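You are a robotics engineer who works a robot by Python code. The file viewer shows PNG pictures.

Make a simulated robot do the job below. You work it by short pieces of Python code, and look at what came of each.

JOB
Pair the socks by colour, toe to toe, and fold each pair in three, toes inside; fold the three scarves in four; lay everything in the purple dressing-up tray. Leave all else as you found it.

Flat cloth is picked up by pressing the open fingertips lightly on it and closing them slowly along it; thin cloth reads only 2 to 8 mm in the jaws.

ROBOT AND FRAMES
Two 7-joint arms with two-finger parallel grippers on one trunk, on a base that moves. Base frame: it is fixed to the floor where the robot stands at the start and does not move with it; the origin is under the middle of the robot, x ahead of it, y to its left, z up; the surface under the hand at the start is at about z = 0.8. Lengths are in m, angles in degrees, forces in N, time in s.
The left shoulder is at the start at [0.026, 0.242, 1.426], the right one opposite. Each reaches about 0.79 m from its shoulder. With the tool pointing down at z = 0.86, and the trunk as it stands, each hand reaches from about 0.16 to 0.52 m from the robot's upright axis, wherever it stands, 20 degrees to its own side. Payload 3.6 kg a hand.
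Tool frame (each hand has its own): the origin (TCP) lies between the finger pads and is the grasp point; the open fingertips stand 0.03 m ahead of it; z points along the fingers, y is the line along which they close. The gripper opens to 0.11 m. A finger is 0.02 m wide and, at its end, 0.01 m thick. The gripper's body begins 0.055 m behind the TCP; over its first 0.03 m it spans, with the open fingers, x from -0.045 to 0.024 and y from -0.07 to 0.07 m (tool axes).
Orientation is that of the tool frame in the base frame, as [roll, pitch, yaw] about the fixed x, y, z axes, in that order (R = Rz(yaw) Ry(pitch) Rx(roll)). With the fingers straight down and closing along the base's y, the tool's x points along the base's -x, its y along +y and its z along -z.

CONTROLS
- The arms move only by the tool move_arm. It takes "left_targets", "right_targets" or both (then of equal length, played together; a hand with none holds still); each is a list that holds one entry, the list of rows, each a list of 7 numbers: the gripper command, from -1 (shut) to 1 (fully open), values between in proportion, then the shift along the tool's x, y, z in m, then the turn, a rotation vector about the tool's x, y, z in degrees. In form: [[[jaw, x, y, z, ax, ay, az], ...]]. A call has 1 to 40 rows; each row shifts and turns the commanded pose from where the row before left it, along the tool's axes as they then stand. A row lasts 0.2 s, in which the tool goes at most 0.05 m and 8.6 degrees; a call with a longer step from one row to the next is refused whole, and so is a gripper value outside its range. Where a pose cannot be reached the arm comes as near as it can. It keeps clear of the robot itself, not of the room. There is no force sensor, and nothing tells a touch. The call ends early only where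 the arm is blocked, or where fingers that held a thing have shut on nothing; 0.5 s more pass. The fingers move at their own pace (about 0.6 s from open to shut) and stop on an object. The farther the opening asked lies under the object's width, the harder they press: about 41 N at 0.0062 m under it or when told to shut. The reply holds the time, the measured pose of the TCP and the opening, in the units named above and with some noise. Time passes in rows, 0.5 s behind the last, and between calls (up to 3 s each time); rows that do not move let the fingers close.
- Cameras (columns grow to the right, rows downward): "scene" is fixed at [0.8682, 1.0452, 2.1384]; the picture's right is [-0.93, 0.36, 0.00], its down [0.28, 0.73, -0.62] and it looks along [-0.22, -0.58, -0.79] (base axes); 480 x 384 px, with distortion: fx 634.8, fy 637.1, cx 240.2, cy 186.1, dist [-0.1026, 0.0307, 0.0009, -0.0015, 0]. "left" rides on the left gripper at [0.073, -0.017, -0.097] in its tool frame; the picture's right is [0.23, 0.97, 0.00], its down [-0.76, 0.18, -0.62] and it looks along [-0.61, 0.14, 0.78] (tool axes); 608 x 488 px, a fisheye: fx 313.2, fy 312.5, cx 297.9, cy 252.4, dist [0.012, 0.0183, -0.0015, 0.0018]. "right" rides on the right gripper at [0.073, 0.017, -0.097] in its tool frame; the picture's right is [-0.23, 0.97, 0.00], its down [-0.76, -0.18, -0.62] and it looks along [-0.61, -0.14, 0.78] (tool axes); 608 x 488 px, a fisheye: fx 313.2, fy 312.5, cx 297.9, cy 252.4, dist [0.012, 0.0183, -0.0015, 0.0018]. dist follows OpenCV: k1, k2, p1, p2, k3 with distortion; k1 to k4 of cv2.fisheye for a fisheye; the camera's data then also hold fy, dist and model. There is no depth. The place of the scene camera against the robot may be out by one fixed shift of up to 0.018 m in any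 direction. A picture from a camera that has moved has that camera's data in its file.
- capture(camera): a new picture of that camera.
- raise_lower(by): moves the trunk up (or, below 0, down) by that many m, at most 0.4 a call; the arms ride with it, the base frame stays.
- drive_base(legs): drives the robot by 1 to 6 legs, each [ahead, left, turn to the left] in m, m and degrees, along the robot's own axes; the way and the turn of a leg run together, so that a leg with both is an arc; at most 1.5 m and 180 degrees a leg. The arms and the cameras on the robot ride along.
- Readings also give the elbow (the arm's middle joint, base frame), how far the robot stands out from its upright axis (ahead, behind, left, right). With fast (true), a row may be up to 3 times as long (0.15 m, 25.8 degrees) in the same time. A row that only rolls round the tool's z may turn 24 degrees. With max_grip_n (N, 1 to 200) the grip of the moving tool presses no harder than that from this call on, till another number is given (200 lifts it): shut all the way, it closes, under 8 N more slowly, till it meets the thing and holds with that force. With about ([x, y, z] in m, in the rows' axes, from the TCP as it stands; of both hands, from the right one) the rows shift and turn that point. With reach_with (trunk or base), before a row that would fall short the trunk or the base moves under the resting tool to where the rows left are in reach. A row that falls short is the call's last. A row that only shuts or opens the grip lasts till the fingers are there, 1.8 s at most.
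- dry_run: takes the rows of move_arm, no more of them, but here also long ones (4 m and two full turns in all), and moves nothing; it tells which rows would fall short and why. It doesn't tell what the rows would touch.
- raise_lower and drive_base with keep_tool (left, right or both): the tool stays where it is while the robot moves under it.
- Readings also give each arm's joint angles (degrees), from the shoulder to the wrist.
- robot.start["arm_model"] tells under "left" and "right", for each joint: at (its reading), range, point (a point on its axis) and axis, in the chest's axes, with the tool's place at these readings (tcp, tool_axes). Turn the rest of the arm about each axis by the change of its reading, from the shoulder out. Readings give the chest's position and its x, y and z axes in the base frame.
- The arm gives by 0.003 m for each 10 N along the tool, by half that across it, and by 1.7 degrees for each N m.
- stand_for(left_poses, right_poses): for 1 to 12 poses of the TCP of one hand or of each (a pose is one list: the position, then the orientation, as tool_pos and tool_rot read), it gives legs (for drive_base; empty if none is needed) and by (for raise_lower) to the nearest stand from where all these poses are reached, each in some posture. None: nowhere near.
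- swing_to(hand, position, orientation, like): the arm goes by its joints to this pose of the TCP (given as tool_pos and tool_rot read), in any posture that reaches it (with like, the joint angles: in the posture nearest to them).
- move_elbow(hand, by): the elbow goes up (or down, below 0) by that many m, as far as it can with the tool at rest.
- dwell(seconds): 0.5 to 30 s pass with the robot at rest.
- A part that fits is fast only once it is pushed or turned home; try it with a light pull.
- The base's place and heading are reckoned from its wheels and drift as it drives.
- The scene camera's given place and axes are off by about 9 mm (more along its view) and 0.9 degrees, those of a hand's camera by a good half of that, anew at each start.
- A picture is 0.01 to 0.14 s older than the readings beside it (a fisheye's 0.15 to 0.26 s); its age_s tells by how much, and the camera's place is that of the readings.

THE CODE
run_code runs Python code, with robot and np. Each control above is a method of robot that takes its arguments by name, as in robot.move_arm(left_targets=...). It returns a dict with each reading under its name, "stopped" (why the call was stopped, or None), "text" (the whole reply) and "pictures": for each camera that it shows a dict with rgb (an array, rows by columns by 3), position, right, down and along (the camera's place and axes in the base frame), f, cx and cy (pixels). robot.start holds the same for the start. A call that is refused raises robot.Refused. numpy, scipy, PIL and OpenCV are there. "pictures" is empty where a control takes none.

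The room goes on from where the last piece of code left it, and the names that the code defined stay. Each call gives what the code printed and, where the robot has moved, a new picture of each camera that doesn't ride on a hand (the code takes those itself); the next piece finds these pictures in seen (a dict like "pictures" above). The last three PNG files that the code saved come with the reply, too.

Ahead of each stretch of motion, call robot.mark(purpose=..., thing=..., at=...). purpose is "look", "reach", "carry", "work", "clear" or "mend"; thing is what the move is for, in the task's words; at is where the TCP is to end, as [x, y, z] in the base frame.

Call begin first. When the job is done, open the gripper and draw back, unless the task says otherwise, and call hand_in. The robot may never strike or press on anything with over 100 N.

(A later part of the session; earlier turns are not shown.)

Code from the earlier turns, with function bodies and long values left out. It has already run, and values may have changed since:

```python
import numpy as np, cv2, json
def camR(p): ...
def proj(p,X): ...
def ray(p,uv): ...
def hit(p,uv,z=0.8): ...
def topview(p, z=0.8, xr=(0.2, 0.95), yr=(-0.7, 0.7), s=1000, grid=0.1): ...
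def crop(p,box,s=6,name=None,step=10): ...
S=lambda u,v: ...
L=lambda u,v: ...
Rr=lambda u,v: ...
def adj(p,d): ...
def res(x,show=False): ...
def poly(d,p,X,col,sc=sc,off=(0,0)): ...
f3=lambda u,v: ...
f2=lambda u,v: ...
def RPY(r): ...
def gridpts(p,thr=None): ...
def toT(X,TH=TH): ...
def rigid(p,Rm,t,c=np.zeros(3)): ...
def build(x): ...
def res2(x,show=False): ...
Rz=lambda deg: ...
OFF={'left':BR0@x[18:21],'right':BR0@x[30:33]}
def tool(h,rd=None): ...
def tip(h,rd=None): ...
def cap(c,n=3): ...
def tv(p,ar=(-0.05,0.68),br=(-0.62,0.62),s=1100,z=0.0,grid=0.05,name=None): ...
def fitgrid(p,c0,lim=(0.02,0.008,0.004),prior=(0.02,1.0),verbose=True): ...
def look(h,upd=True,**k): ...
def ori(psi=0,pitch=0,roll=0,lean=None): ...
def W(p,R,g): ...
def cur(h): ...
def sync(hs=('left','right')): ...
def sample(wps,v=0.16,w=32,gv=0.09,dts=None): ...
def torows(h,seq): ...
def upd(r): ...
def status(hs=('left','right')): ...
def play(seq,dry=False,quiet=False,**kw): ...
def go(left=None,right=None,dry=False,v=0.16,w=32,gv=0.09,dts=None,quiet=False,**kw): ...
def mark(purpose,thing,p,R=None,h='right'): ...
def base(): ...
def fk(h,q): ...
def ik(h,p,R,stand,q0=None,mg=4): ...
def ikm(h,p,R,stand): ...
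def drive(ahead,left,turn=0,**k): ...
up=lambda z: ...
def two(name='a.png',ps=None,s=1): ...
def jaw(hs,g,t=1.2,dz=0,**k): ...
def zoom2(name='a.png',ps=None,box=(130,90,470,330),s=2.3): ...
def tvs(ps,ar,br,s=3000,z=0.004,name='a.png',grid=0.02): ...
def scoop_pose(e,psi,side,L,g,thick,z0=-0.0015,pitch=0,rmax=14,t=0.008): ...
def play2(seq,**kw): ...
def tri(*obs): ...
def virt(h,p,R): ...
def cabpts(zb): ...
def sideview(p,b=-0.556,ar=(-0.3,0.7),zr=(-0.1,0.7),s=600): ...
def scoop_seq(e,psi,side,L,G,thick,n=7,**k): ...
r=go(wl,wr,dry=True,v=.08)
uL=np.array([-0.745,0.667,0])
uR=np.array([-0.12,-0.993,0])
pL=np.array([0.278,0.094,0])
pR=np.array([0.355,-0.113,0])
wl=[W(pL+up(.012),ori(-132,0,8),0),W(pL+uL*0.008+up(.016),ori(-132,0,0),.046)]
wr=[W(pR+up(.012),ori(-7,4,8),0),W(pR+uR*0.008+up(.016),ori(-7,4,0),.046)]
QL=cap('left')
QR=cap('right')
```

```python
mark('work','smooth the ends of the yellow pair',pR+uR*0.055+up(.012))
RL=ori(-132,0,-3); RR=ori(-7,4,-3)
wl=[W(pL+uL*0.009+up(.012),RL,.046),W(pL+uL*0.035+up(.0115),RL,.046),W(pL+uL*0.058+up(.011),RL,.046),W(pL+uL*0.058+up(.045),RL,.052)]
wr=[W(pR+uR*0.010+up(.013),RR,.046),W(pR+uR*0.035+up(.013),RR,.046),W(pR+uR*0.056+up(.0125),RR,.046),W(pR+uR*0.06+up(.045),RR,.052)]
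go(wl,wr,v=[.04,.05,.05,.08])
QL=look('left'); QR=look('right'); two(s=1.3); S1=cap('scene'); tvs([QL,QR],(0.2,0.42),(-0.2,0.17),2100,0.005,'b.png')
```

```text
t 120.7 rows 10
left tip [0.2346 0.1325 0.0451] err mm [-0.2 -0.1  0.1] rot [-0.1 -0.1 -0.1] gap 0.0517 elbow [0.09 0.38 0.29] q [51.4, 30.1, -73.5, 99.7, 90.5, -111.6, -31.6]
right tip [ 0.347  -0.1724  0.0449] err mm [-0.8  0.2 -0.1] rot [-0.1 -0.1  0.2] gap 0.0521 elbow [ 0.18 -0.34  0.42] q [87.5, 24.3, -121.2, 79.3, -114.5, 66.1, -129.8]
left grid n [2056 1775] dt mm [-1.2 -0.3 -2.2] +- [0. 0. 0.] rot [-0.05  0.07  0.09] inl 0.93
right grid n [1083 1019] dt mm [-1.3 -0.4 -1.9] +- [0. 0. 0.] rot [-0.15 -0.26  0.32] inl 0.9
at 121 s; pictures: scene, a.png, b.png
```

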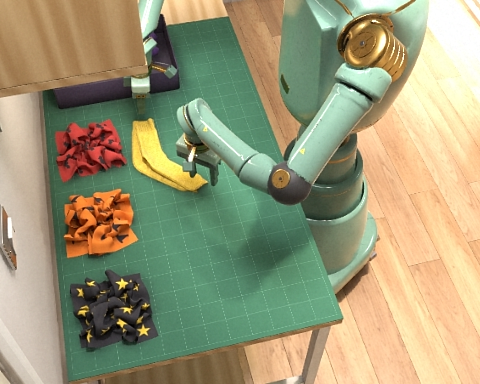

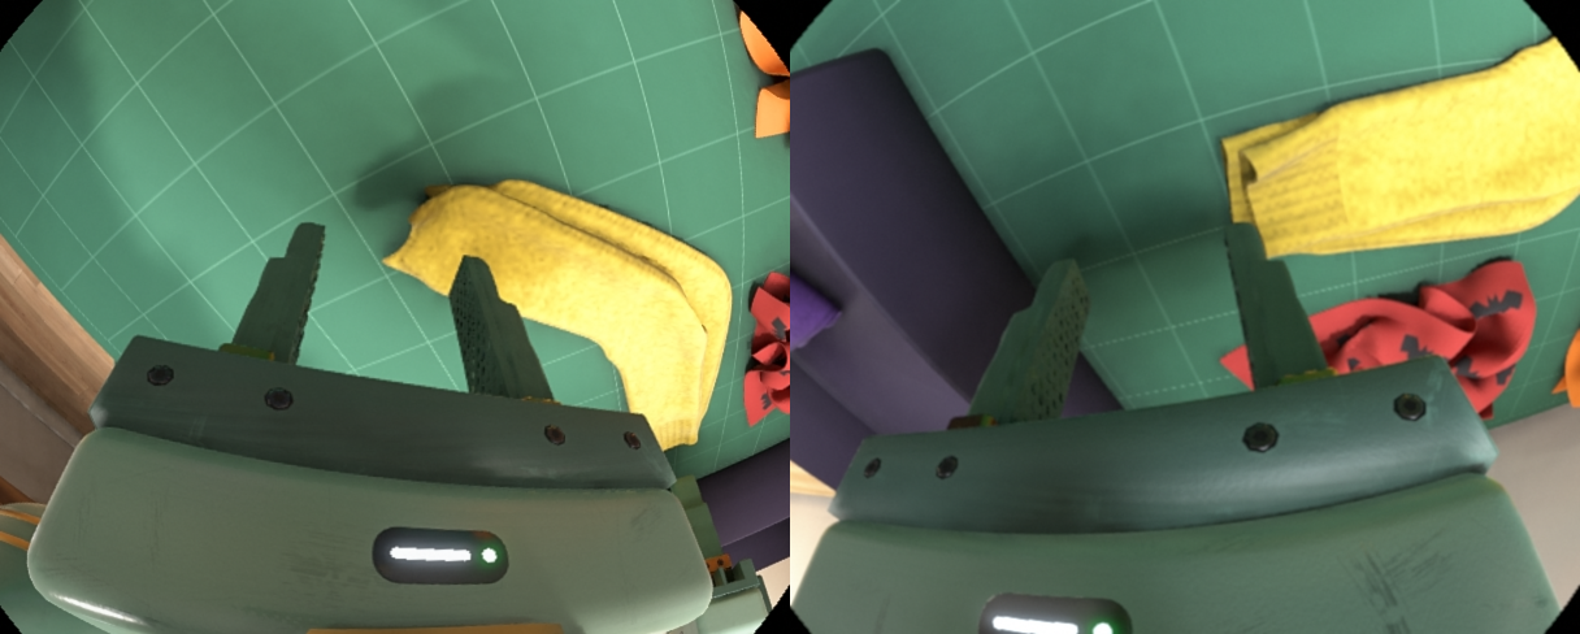

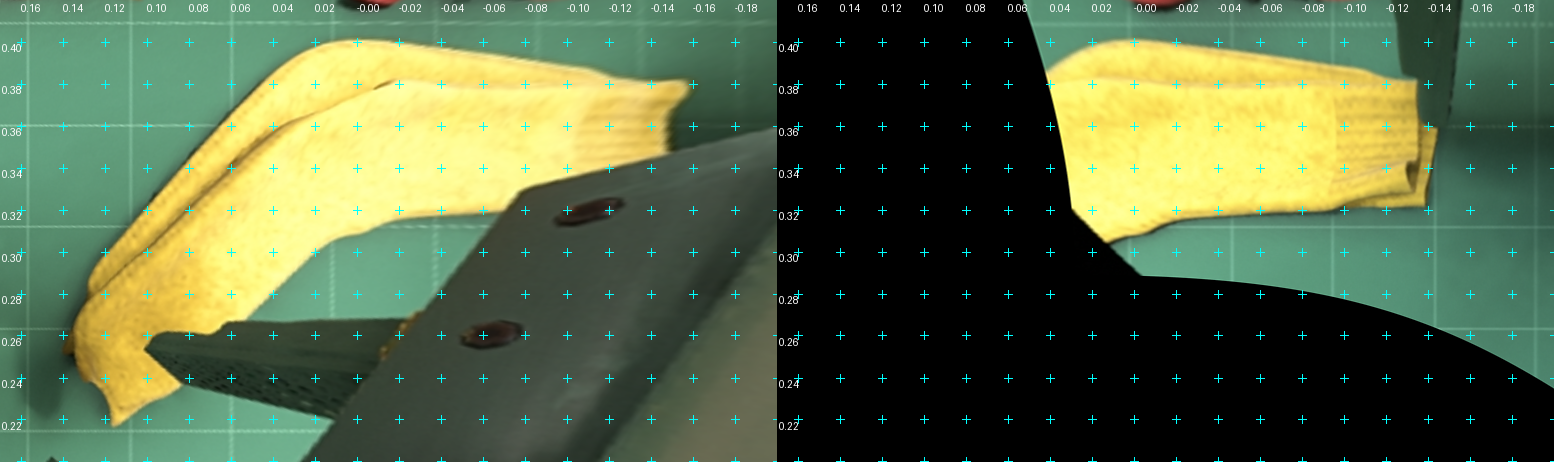

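```python
crop(QL,(270,110,470,260),6,'a.png'); S1=cap('scene',8); tvs([S1],(0.2,0.42),(-0.2,0.17),3500,0.005,'b.png')
```

```text
at 121 s; pictures: a.png, b.png
```

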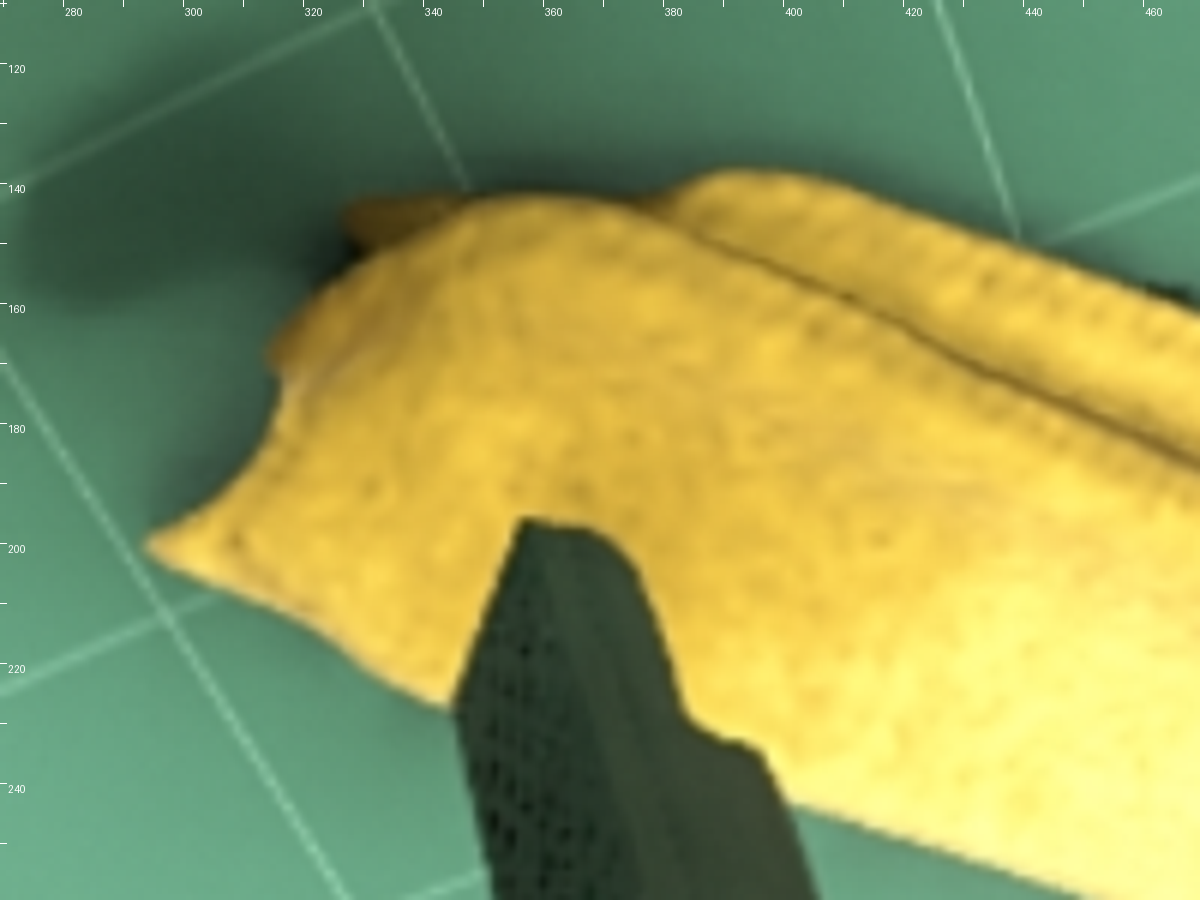

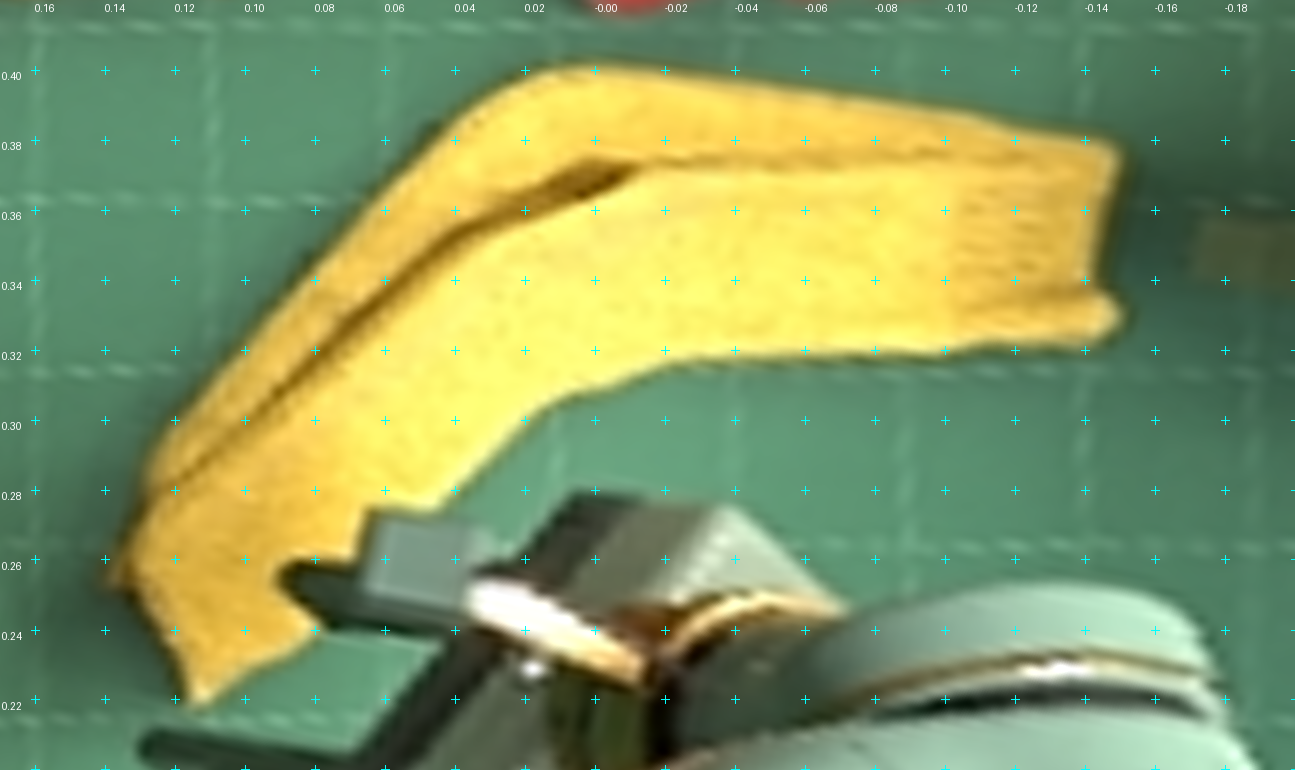

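```python
sync()
e1=(0.245,0.120); ps1=-134
w0=scoop_pose(e1,ps1,1,0.044,0.062,0.005,z0=-0.0005)
mark('reach','toes of the yellow pair',w0[0],w0[1],'left')
s1=sample({'left':[W(w0[0]+up(.022),w0[1],.062),w0],'right':[W((0.34,-0.19,0.08),ori(-7,4,5),.052),W((0.335,-0.215,0.105),ori(-7,4,10),.052)]},v=[.08,.06])
sq2=scoop_seq(e1,ps1,1,0.044,0.062,0.005,n=8,z0=-0.0005,rmax=13)
r=play({'left':s1['left']+sq2},dry=True)
if 'every row' in r['text']:
    play(s1); mark('work','toes of the yellow pair',sq2[-1][0],sq2[-1][1],'left'); play2({'left':sq2})
    QL=cap('left'); zoom2(ps=[QL],s=3)
```

```text
17 rows: every row is in reach
t 122.8 rows 8
left tip [0.2539 0.1111 0.0042] err mm [-0.5  0.1  2. ] rot [0.2 0.1 0.2] gap 0.0617 elbow [0.08 0.36 0.27] q [46.4, 27.2, -71.7, 93.5, 77.0, -98.7, -43.6]
right tip [ 0.3354 -0.2145  0.106 ] err mm [0.4 0.5 1. ] rot [ 0.3 -0.   0.1] gap 0.0521 elbow [ 0.14 -0.43  0.46] q [93.8, 42.5, -118.1, 93.1, -106.4, 59.8, -138.5]
t 124.8
left tip [0.2739 0.0917 0.006 ] err mm [-0.6  0.2  1. ] rot [0.4 0.  0.4] gap 0.0055 elbow [0.07 0.36 0.26] q [43.4, 27.1, -68.5, 94.1, 68.6, -89.3, -48.9]
at 125 s; pictures: scene, a.png
```

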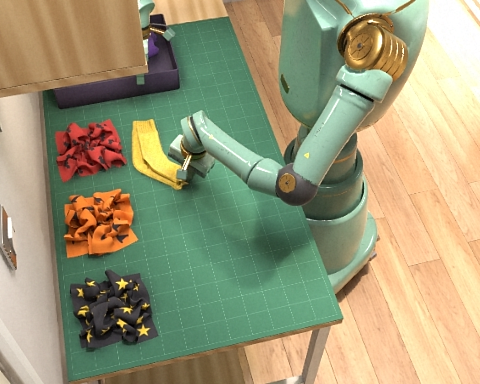

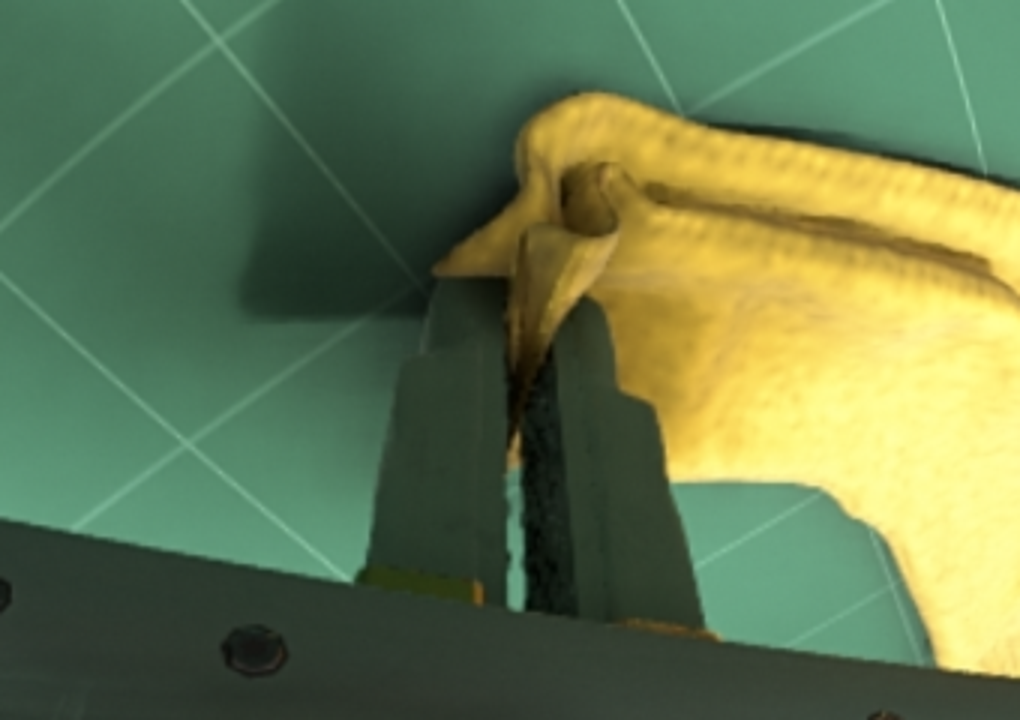

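```python
wl=[W((0.284,0.081,0.034),ori(-136,lean=(9,-30)),0),W((0.307,0.054,0.052),ori(-144,lean=(10,45)),0),W((0.328,0.021,0.027),ori(-153,lean=(17,80)),0)]
mark('work','fold the toes of the yellow pair in',wl[-1][0],wl[-1][1],'left')
d=np.array([0.43,-0.90,0]); c=wl[-1][0]*[1,1,0]
rel=[W(c+up(.022),ori(-153,lean=(14,70)),0),W(c+d*0.013+up(.026),ori(-154,lean=(8,30)),.046)]
stro=[W(c+d*0.03+up(.0205),ori(-154,lean=(8,10)),.046),W(c+d*0.066+up(.0195),ori(-154,lean=(9,0)),.046),W(c+d*0.064+up(.06),ori(-150,lean=(9,0)),.05)]
r=go(wl+rel+stro,dry=True)
if 'every row' in r['text']:
    go(wl,v=0.08,w=28)
    QR=cap('right'); QL=look('left',False); two(s=1.3); S1=cap('scene'); tvs([QL,S1],(0.22,0.42),(-0.16,0.12),2700,0.012,'b.png')
```

```text
14 rows: every row is in reach
t 127.3 rows 10
left tip [0.3276 0.0204 0.0276] err mm [-0.4 -0.6  0.6] rot [0.1 0.  0.2] gap 0.0053 elbow [0.14 0.18 0.31] q [60.2, -6.9, -78.1, 49.8, 78.9, -112.4, -59.6]
left grid n [1916 1721] dt mm [ 0.7 -1.   1.8] +- [0. 0. 0.] rot [0.18 0.16 0.03] inl 0.92
at 128 s; pictures: scene, a.png, b.png
```

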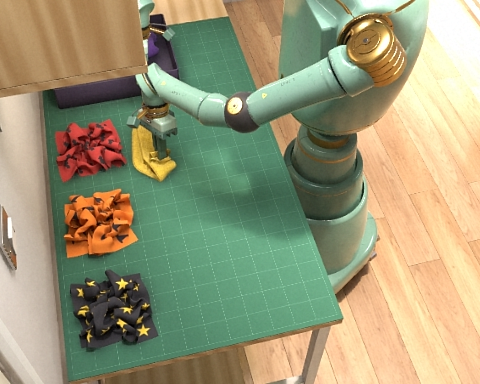

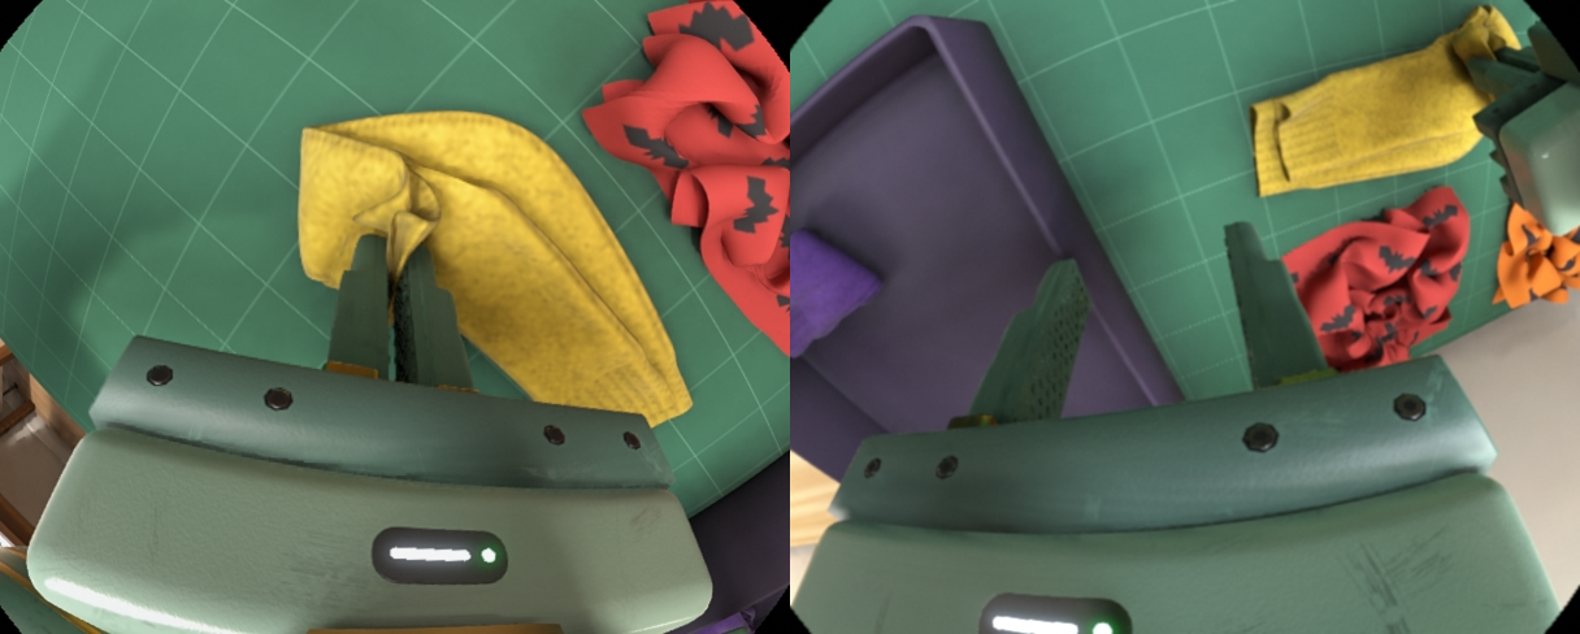

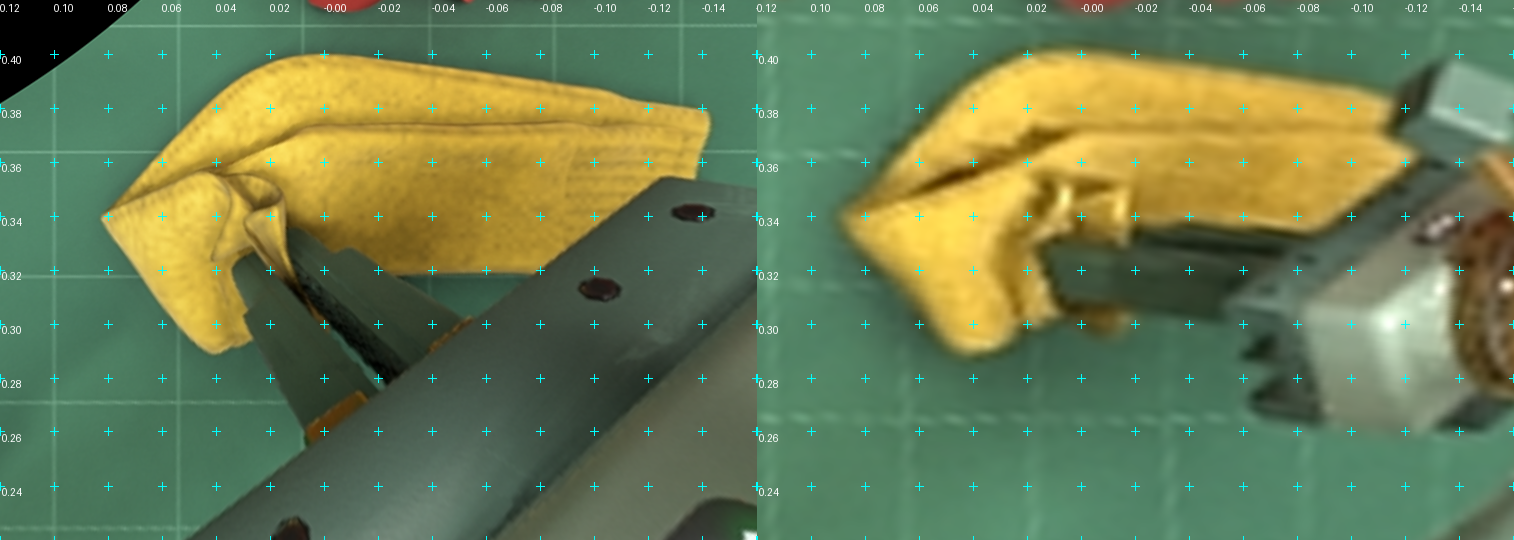

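```python
c=np.array([0.330,0.018,0])
rel=[W(c+up(.023),ori(-153,lean=(14,70)),0),W(c+d*0.003+up(.029),ori(-154,lean=(8,30)),.046)]
go(rel,v=0.05,w=25,gv=0.06)
QL=look('left',False); QR=cap('right'); zoom2(ps=[QL],s=3); crop(QR,(450,0,608,130),6,'b.png')
```

```text
t 129.5 rows 7
left tip [0.3308 0.0148 0.0294] err mm [-0.4 -0.5  0.4] rot [ 0.1  0.1 -0. ] gap 0.0464 elbow [0.14 0.23 0.29] q [57.5, 3.4, -75.5, 65.9, 75.4, -102.1, -62.4]
left grid n [1586 1615] dt mm [-0.4 -0.7  0.8] +- [0. 0. 0.] rot [0.17 0.19 0.01] inl 0.88
at 130 s; pictures: scene, a.png, b.png
```

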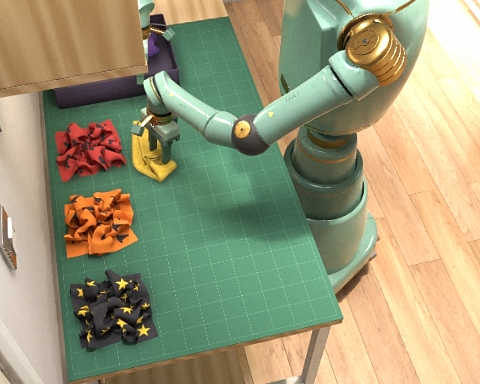

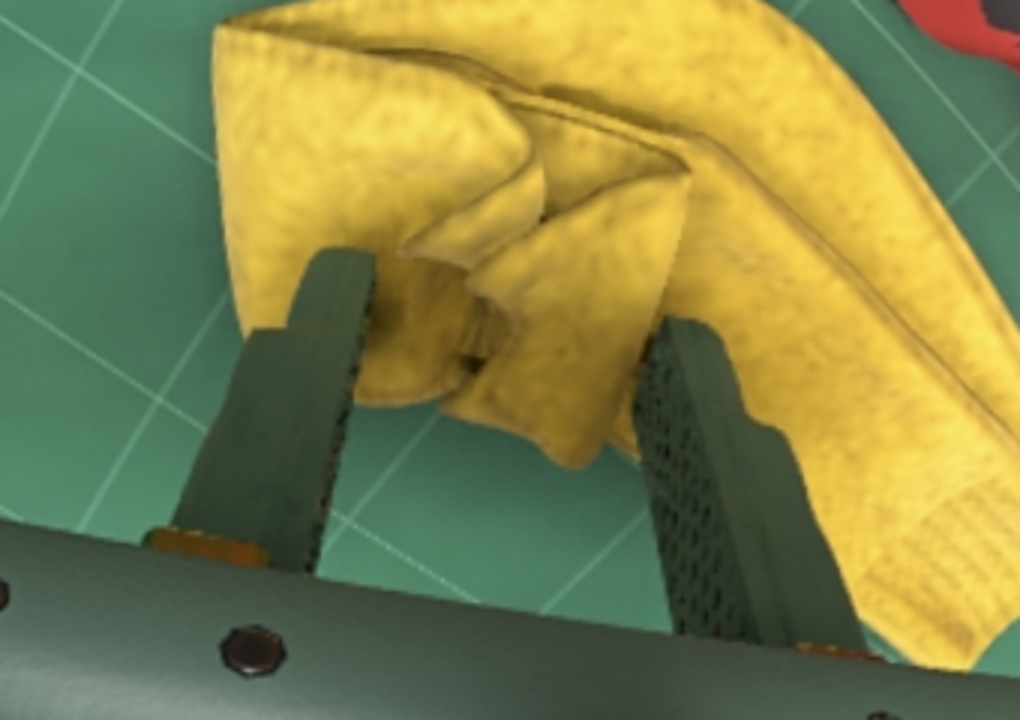

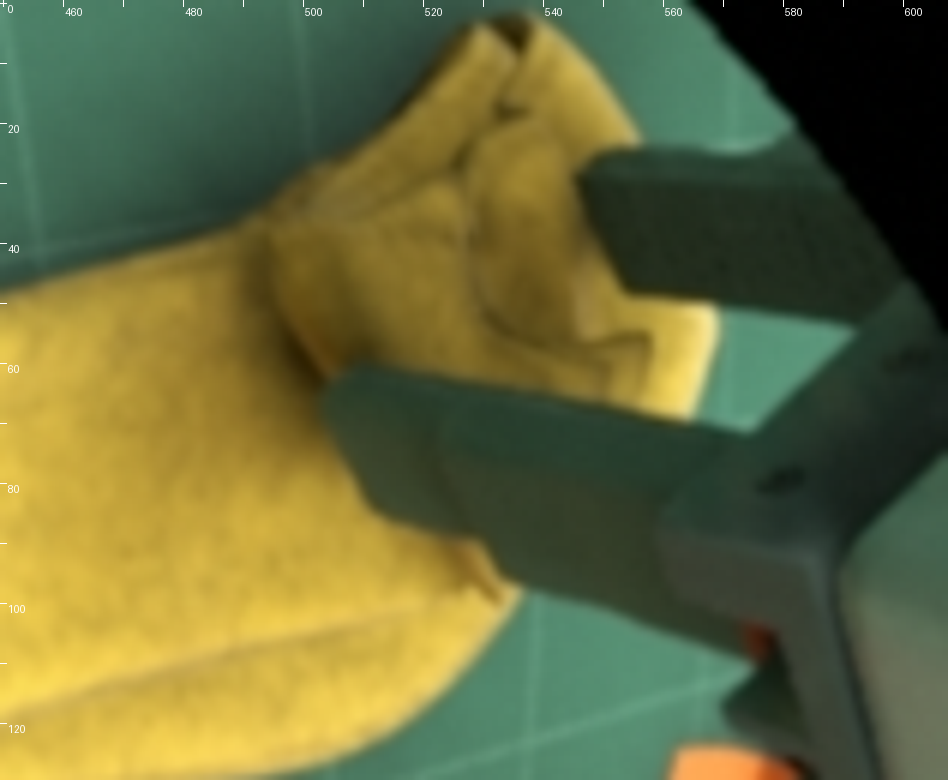

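```python
e2=(0.350,-0.141); ps2=-4
w0=scoop_pose(e2,ps2,1,0.038,0.054,0.005,z0=-0.0005,pitch=4)
Rs=ori(-154,lean=(7,10)); pr0=cur('right')
wl=[W(c+d*0.005+up(.0175),Rs,.046),W(c+d*0.035+up(.017),Rs,.046),W(c+d*0.067+up(.0165),ori(-154,lean=(8,0)),.046),W(c+d*0.064+up(.055),ori(-150,lean=(8,0)),.046),W((0.31,0.10,0.09),ori(-125,lean=(8,-20)),.046),W((0.28,0.17,0.10),ori(-105,lean=(8,-30)),.046)]
wr=[pr0,pr0,pr0,pr0,W((0.345,-0.17,0.085),ori(-5,4,7),.054),W(w0[0]+up(.035),w0[1],.054)]
mark('work','smooth the toes of the yellow pair',wl[2][0],wl[2][1],'left')
r=go(wl,wr,dry=True)
if 'every row' in r['text']:
    go(wl,wr,v=[.05,.06,.06,.09,.2,.15])
    QR=look('right'); QL=look('left'); two(s=1.3); S1=cap('scene'); tvs([QR,S1],(0.24,0.42),(-0.17,0.11),2700,0.012,'b.png')
```

```text
14 rows: every row is in reach
t 133.7 rows 18
left tip [0.2802 0.1697 0.101 ] err mm [ 0.2 -0.3  1. ] rot [-0.2  0.3  0.3] gap 0.0464 elbow [0.08 0.42 0.31] q [51.6, 38.9, -64.0, 107.1, 88.3, -107.4, -12.8]
right tip [ 0.3509 -0.1295  0.0389] err mm [0.2 0.5 0.9] rot [-0.1  0.  -0.2] gap 0.0521 elbow [ 0.18 -0.33  0.41] q [85.2, 22.6, -118.5, 76.9, -109.4, 59.5, -133.7]
right grid n [1117 1068] dt mm [-0.2 -0.1  0.3] +- [0. 0. 0.] rot [-0.12 -0.13  0.36] inl 0.87
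left grid n [2075 1856] dt mm [-0.9  0.1  0.4] +- [0.1 0.1 0. ] rot [-0.17  0.05  0.16] inl 0.95
at 134 s; pictures: scene, a.png, b.png
```

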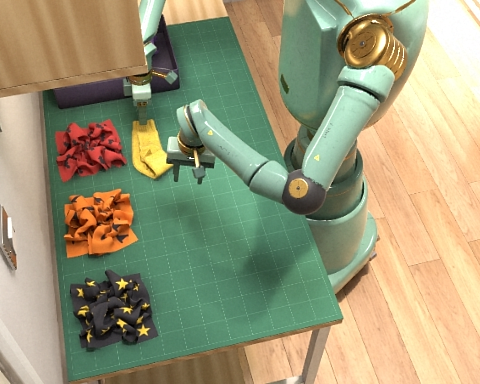

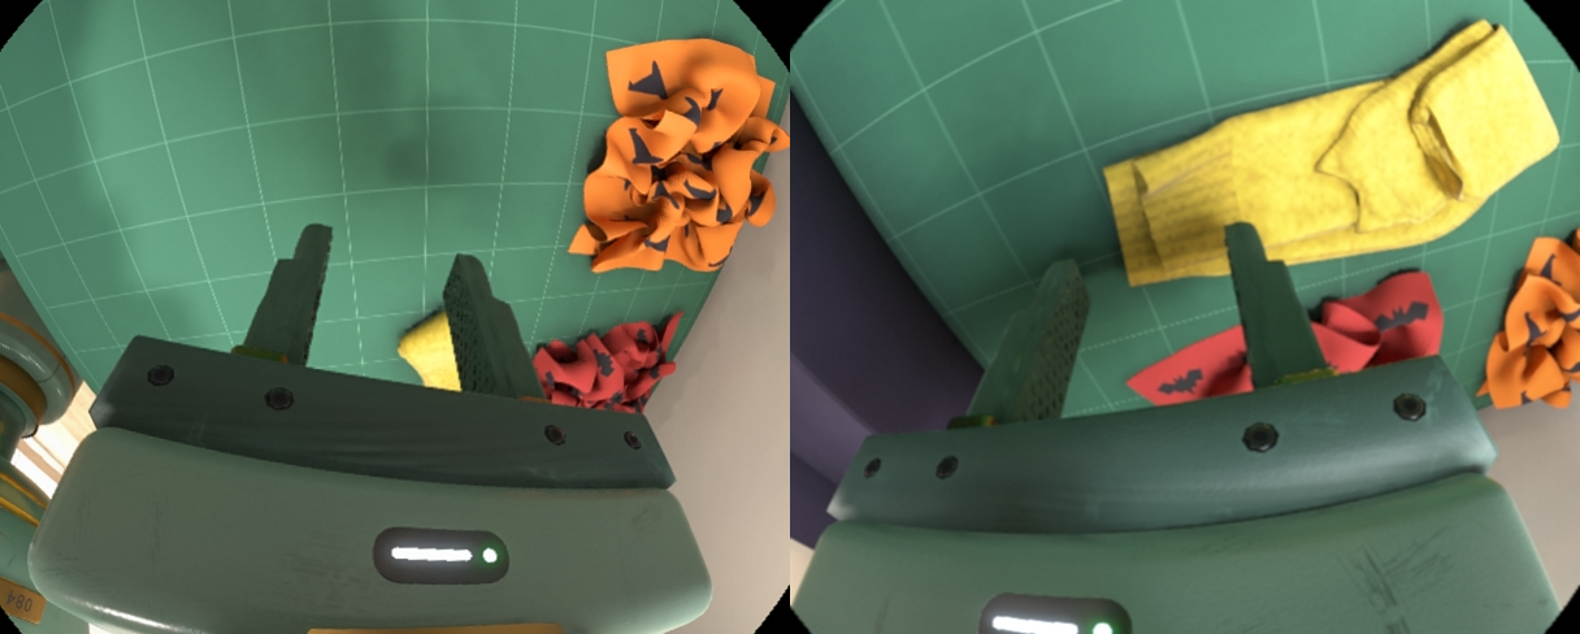

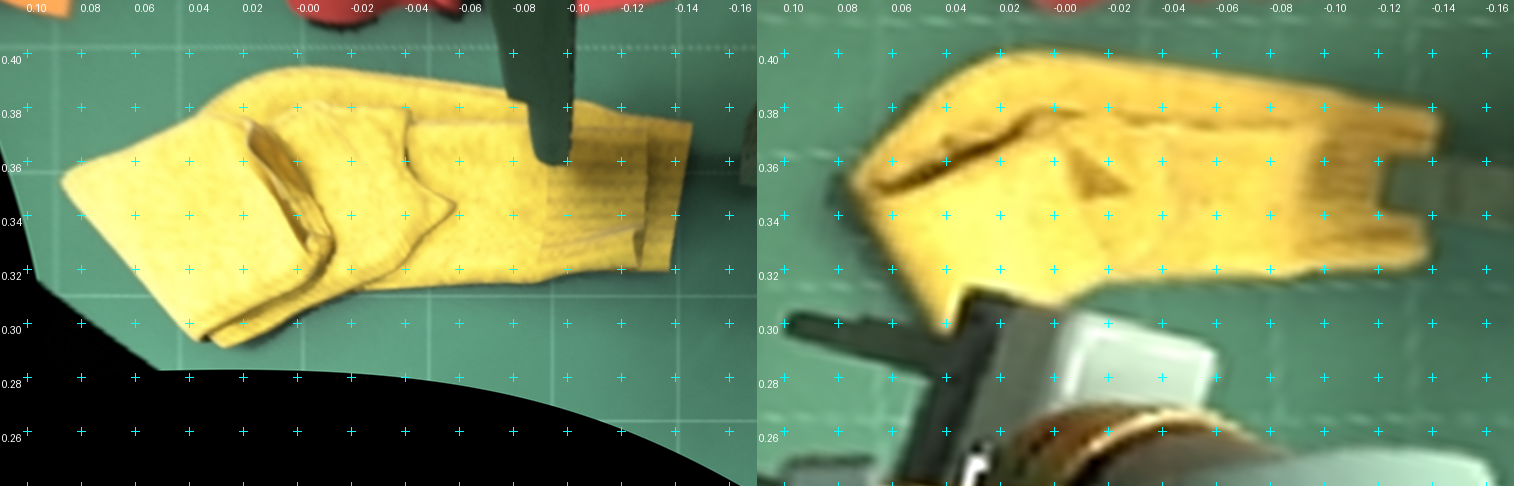

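```python
QR=look('right',False); crop(QR,(390,10,608,190),6,'a.png'); crop(cap('scene',8),(125,125,180,190),14,'b.png',5)
```

```text
right grid n [1094 1043] dt mm [ 0. -0.  0.] +- [0. 0. 0.] rot [-0.13 -0.13  0.36] inl 0.87
at 134 s; pictures: a.png, b.png
```

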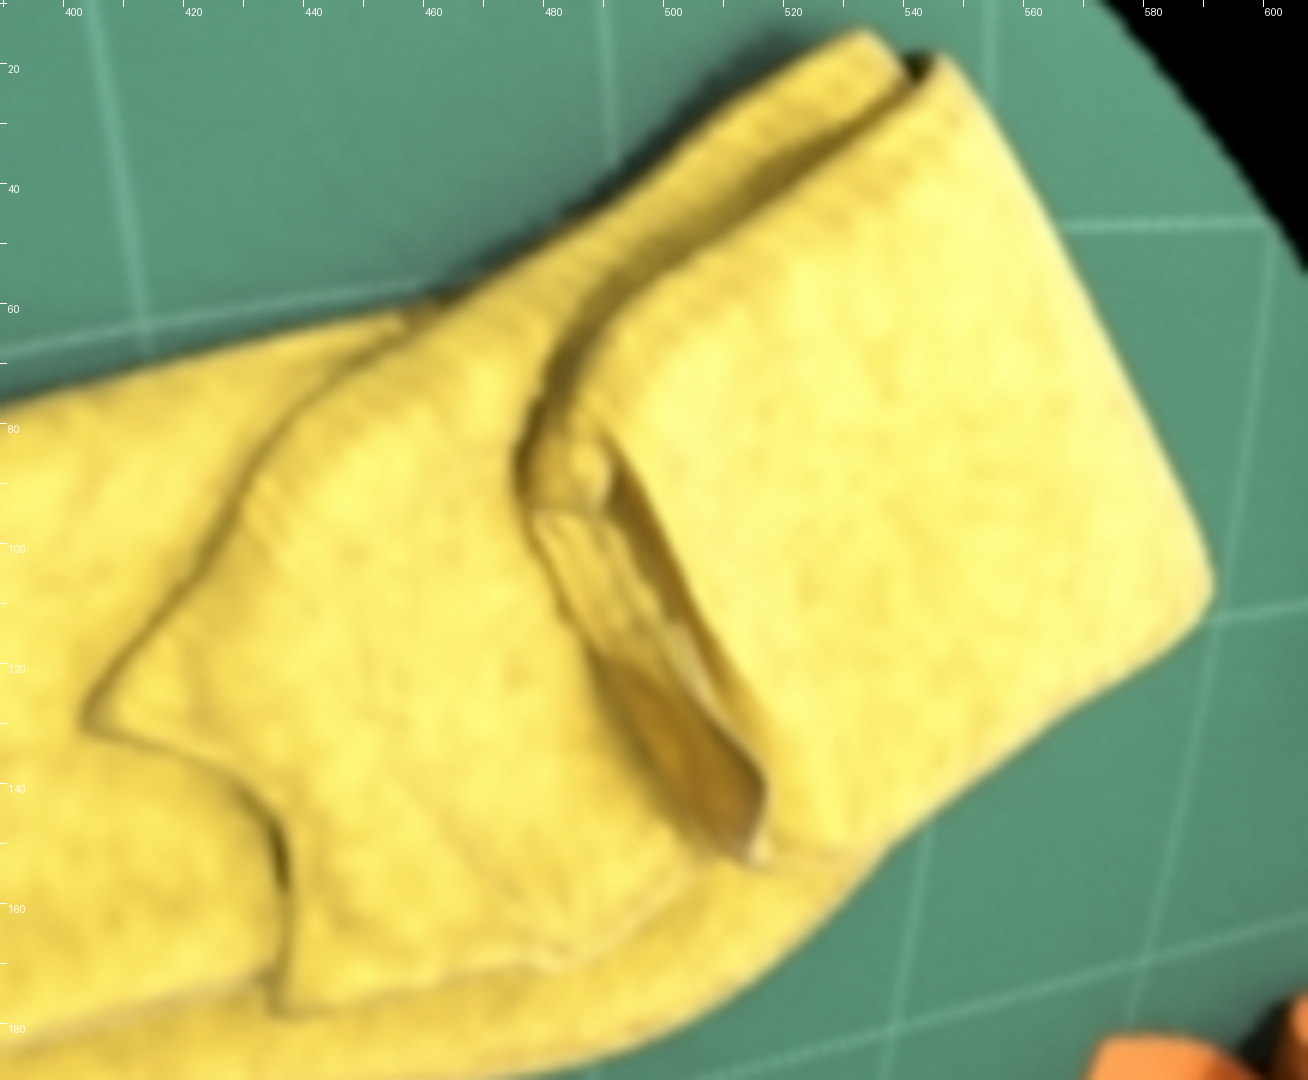

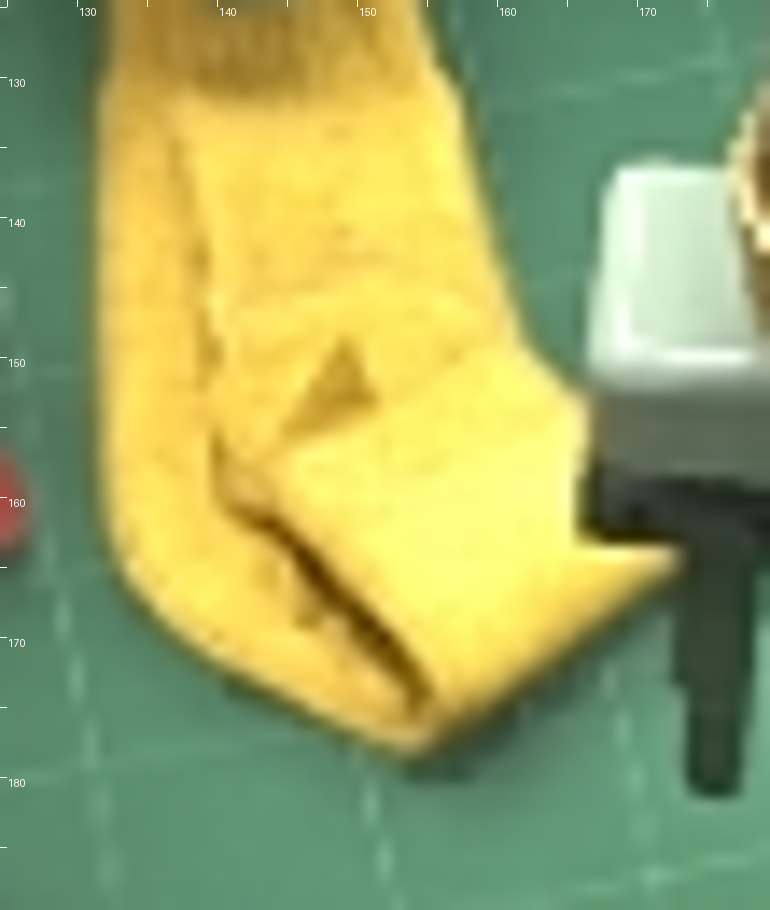

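```python
print(tri((QR,(516,141)),(S1,(149,149))))
sync()
dd=np.array([0.25,-0.968,0]); pin=np.array([0.360,-0.036,0.009]); psx=14.5
def pinpose(g,zs,dz=0):
    ro=np.degrees(np.arcsin((zs-pin[2])/max(g,.03))); R=ori(psx,4,ro); return W(pin+R[:,1]*g/2+up(dz+.0007),R,g)
mark('mend','curled toe of the yellow pair',pinpose(.022,.015)[0])
pl0=cur('left'); lw=W((0.28,0.215,0.105),ori(-90,lean=(10,-30)),.046)
wr=[W((0.35,-0.07,0.06),ori(6,4,4),.06),pinpose(.066,.0145,.025),pinpose(.066,.0145)]
s1=sample({'left':[W((0.28,0.195,0.103),ori(-97,lean=(9,-30)),.046),lw,lw],'right':wr},v=[.12,.12,.06])
s2_=[pinpose(g,z) for g,z in zip(np.linspace(.066,.02,8)[1:],np.linspace(.0145,.0155,7))]
r=play({'right':s1['right']+s2_},dry=True)
if 'every row' in r['text']:
    play(s1); QR=cap('right'); zoom2('b.png',ps=[QR],s=3); play2({'right':s2_}); QR=cap('right'); zoom2(ps=[QR],s=3)
```

```text
(array([ 0.351 , -0.005 ,  0.0374]), np.float64(0.0002))
17 rows: every row is in reach
t 136.1 rows 10
left tip [0.2798 0.2152 0.1044] err mm [-0.2  0.2 -0.6] rot [ 0.5 -0.2 -0.1] gap 0.0464 elbow [0.05 0.45 0.32] q [48.9, 46.5, -60.1, 109.0, 88.3, -102.0, -5.4]
right tip [ 0.3517 -0.0041  0.0124] err mm [ 0.1  0.2 -0. ] rot [0.  0.3 0.3] gap 0.065 elbow [ 0.18 -0.22  0.38] q [78.6, 1.1, -116.8, 54.6, -103.6, 62.0, -154.3]
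t 137.9
right tip [ 0.358  -0.0257  0.0119] err mm [0.5 0.8 0. ] rot [0.2 0.1 0.1] gap 0.0201 elbow [ 0.18 -0.26  0.37] q [76.6, 8.3, -111.9, 56.6, -98.4, 58.0, -162.9]
at 138 s; pictures: scene, b.png, a.png
```

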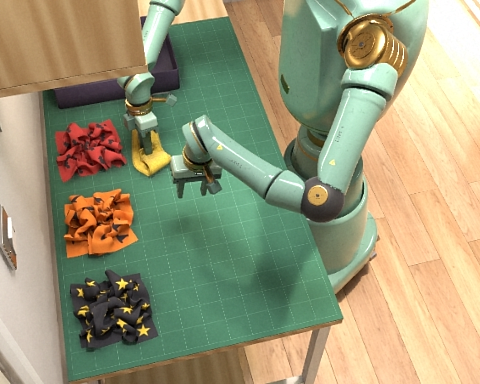

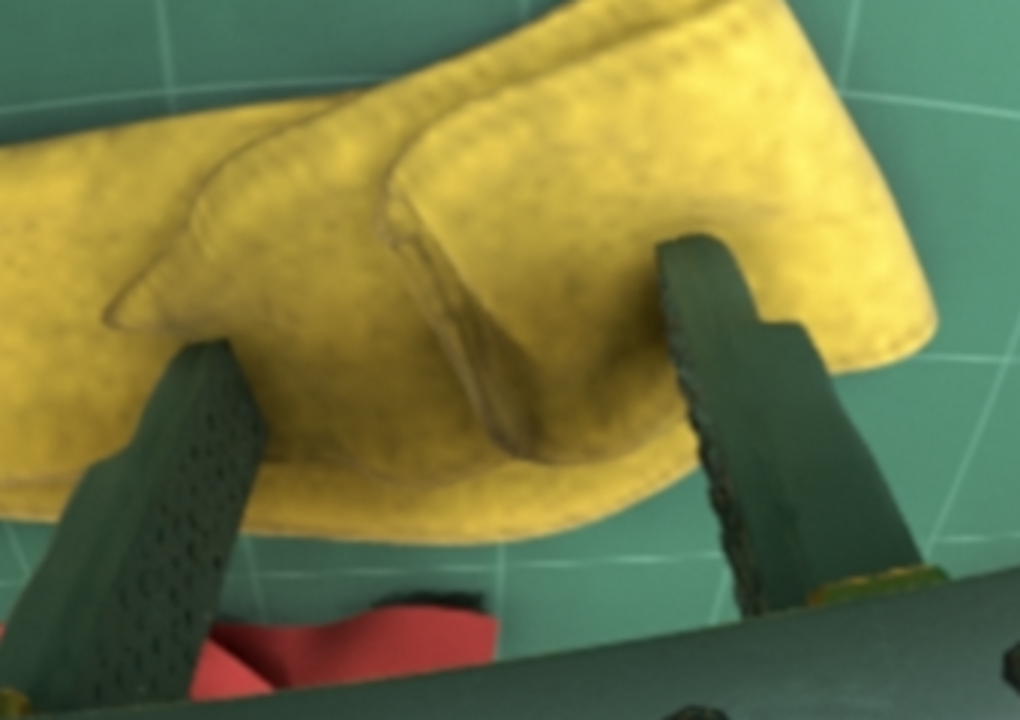

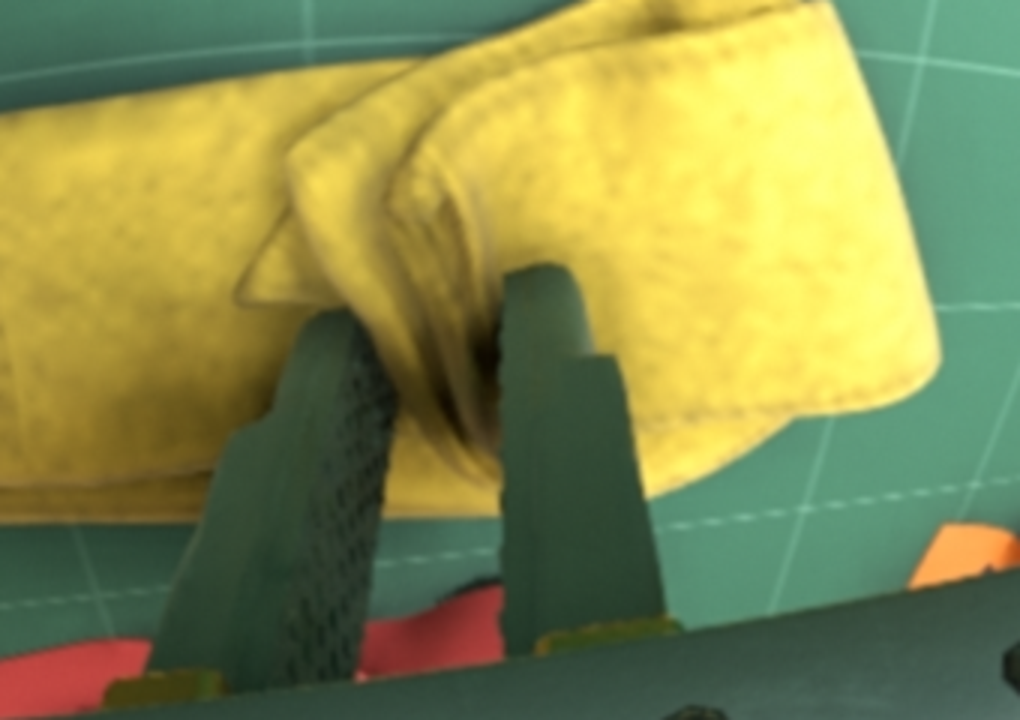

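```python
QR=look('right',False); S1=cap('scene',8); tvs([QR,S1],(0.26,0.42),(-0.15,0.10),3000,0.014,'b.png'); crop(QR,(190,80,400,270),6,'a.png')
```

```text
right grid n [1378 1502] dt mm [-0.6  0.1  0.5] +- [0. 0. 0.] rot [-0.16 -0.21  0.44] inl 0.86
at 138 s; pictures: b.png, a.png
```

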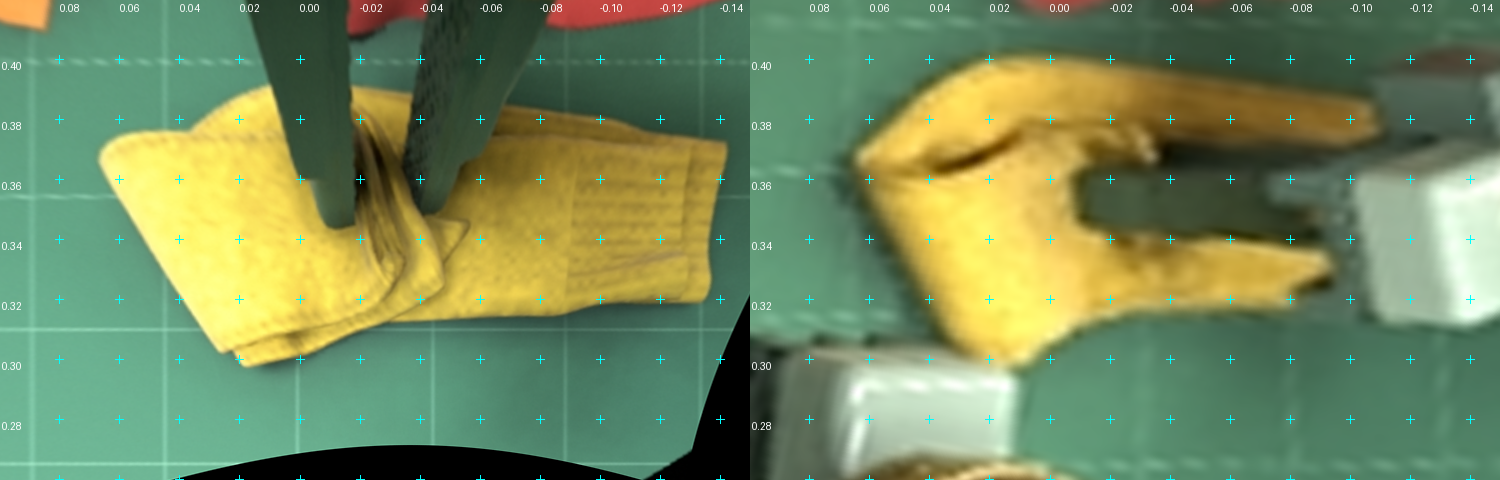

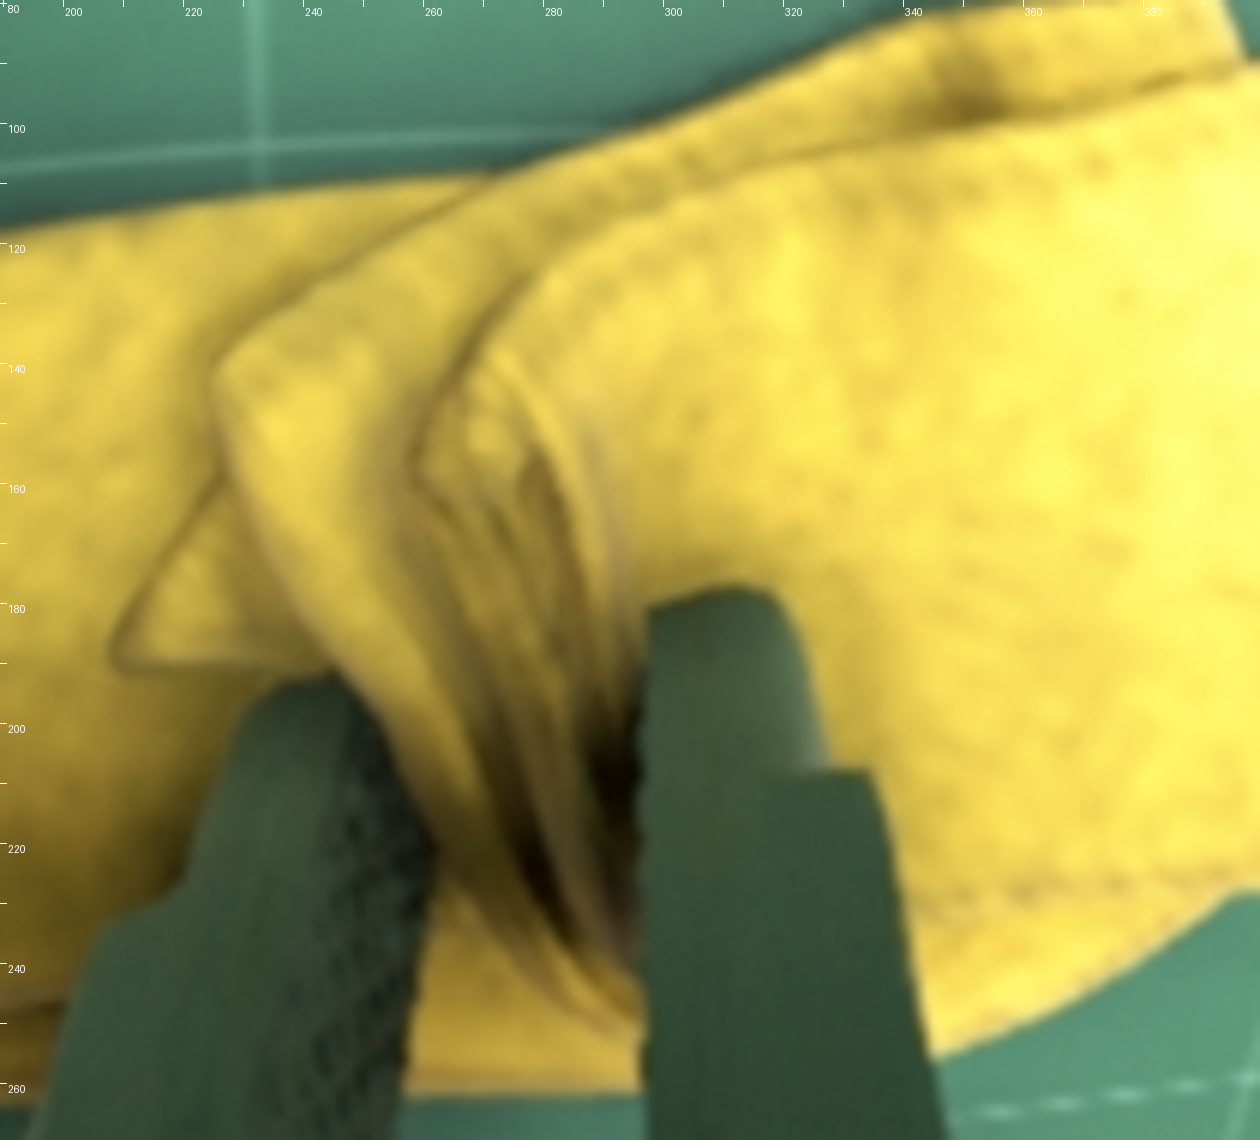

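```python
p0,R0_,g0=cur('right'); sf=p0+R0_[:,1]*0.010      # the stroking finger's inner edge
def sfp(dxy,z,ro,g,psi=psx):
    R=ori(psi,4,ro); return W(np.r_[sf[:2]+dxy,z]-R[:,1]*g/2,R,g)
bk=np.array([-0.27,0.96])
wr=[sfp(bk*0.002,.0155,-8,.02),sfp(bk*0.02,.015,-9,.02),sfp(bk*0.038,.015,-9,.02),sfp(bk*0.04,.05,-6,.03,12)]
mark('mend','toe flap of the yellow pair',wr[2][0])
r=go(None,wr,dry=True)
if 'every row' in r['text']:
    go(None,wr,v=[.04,.04,.04,.08],w=25)
    QR=look('right',False); S1=cap('scene',8); tvs([QR,S1],(0.26,0.42),(-0.15,0.10),3000,0.014,'b.png'); zoom2(ps=[QR],box=(100,40,480,260),s=3)
```

```text
8 rows: every row is in reach
t 140.9 rows 13
right tip [0.3469 0.007  0.0512] err mm [-0.1  0.3 -0.4] rot [ 0.1 -0.1  0.2] gap 0.03 elbow [ 0.19 -0.18  0.41] q [85.7, -5.6, -122.5, 57.4, -108.0, 72.0, -144.2]
right grid n [1775 1625] dt mm [-0.1 -0.3 -1.7] +- [0. 0. 0.] rot [-0.25 -0.33  0.5 ] inl 0.84
at 141 s; pictures: scene, b.png, a.png
```

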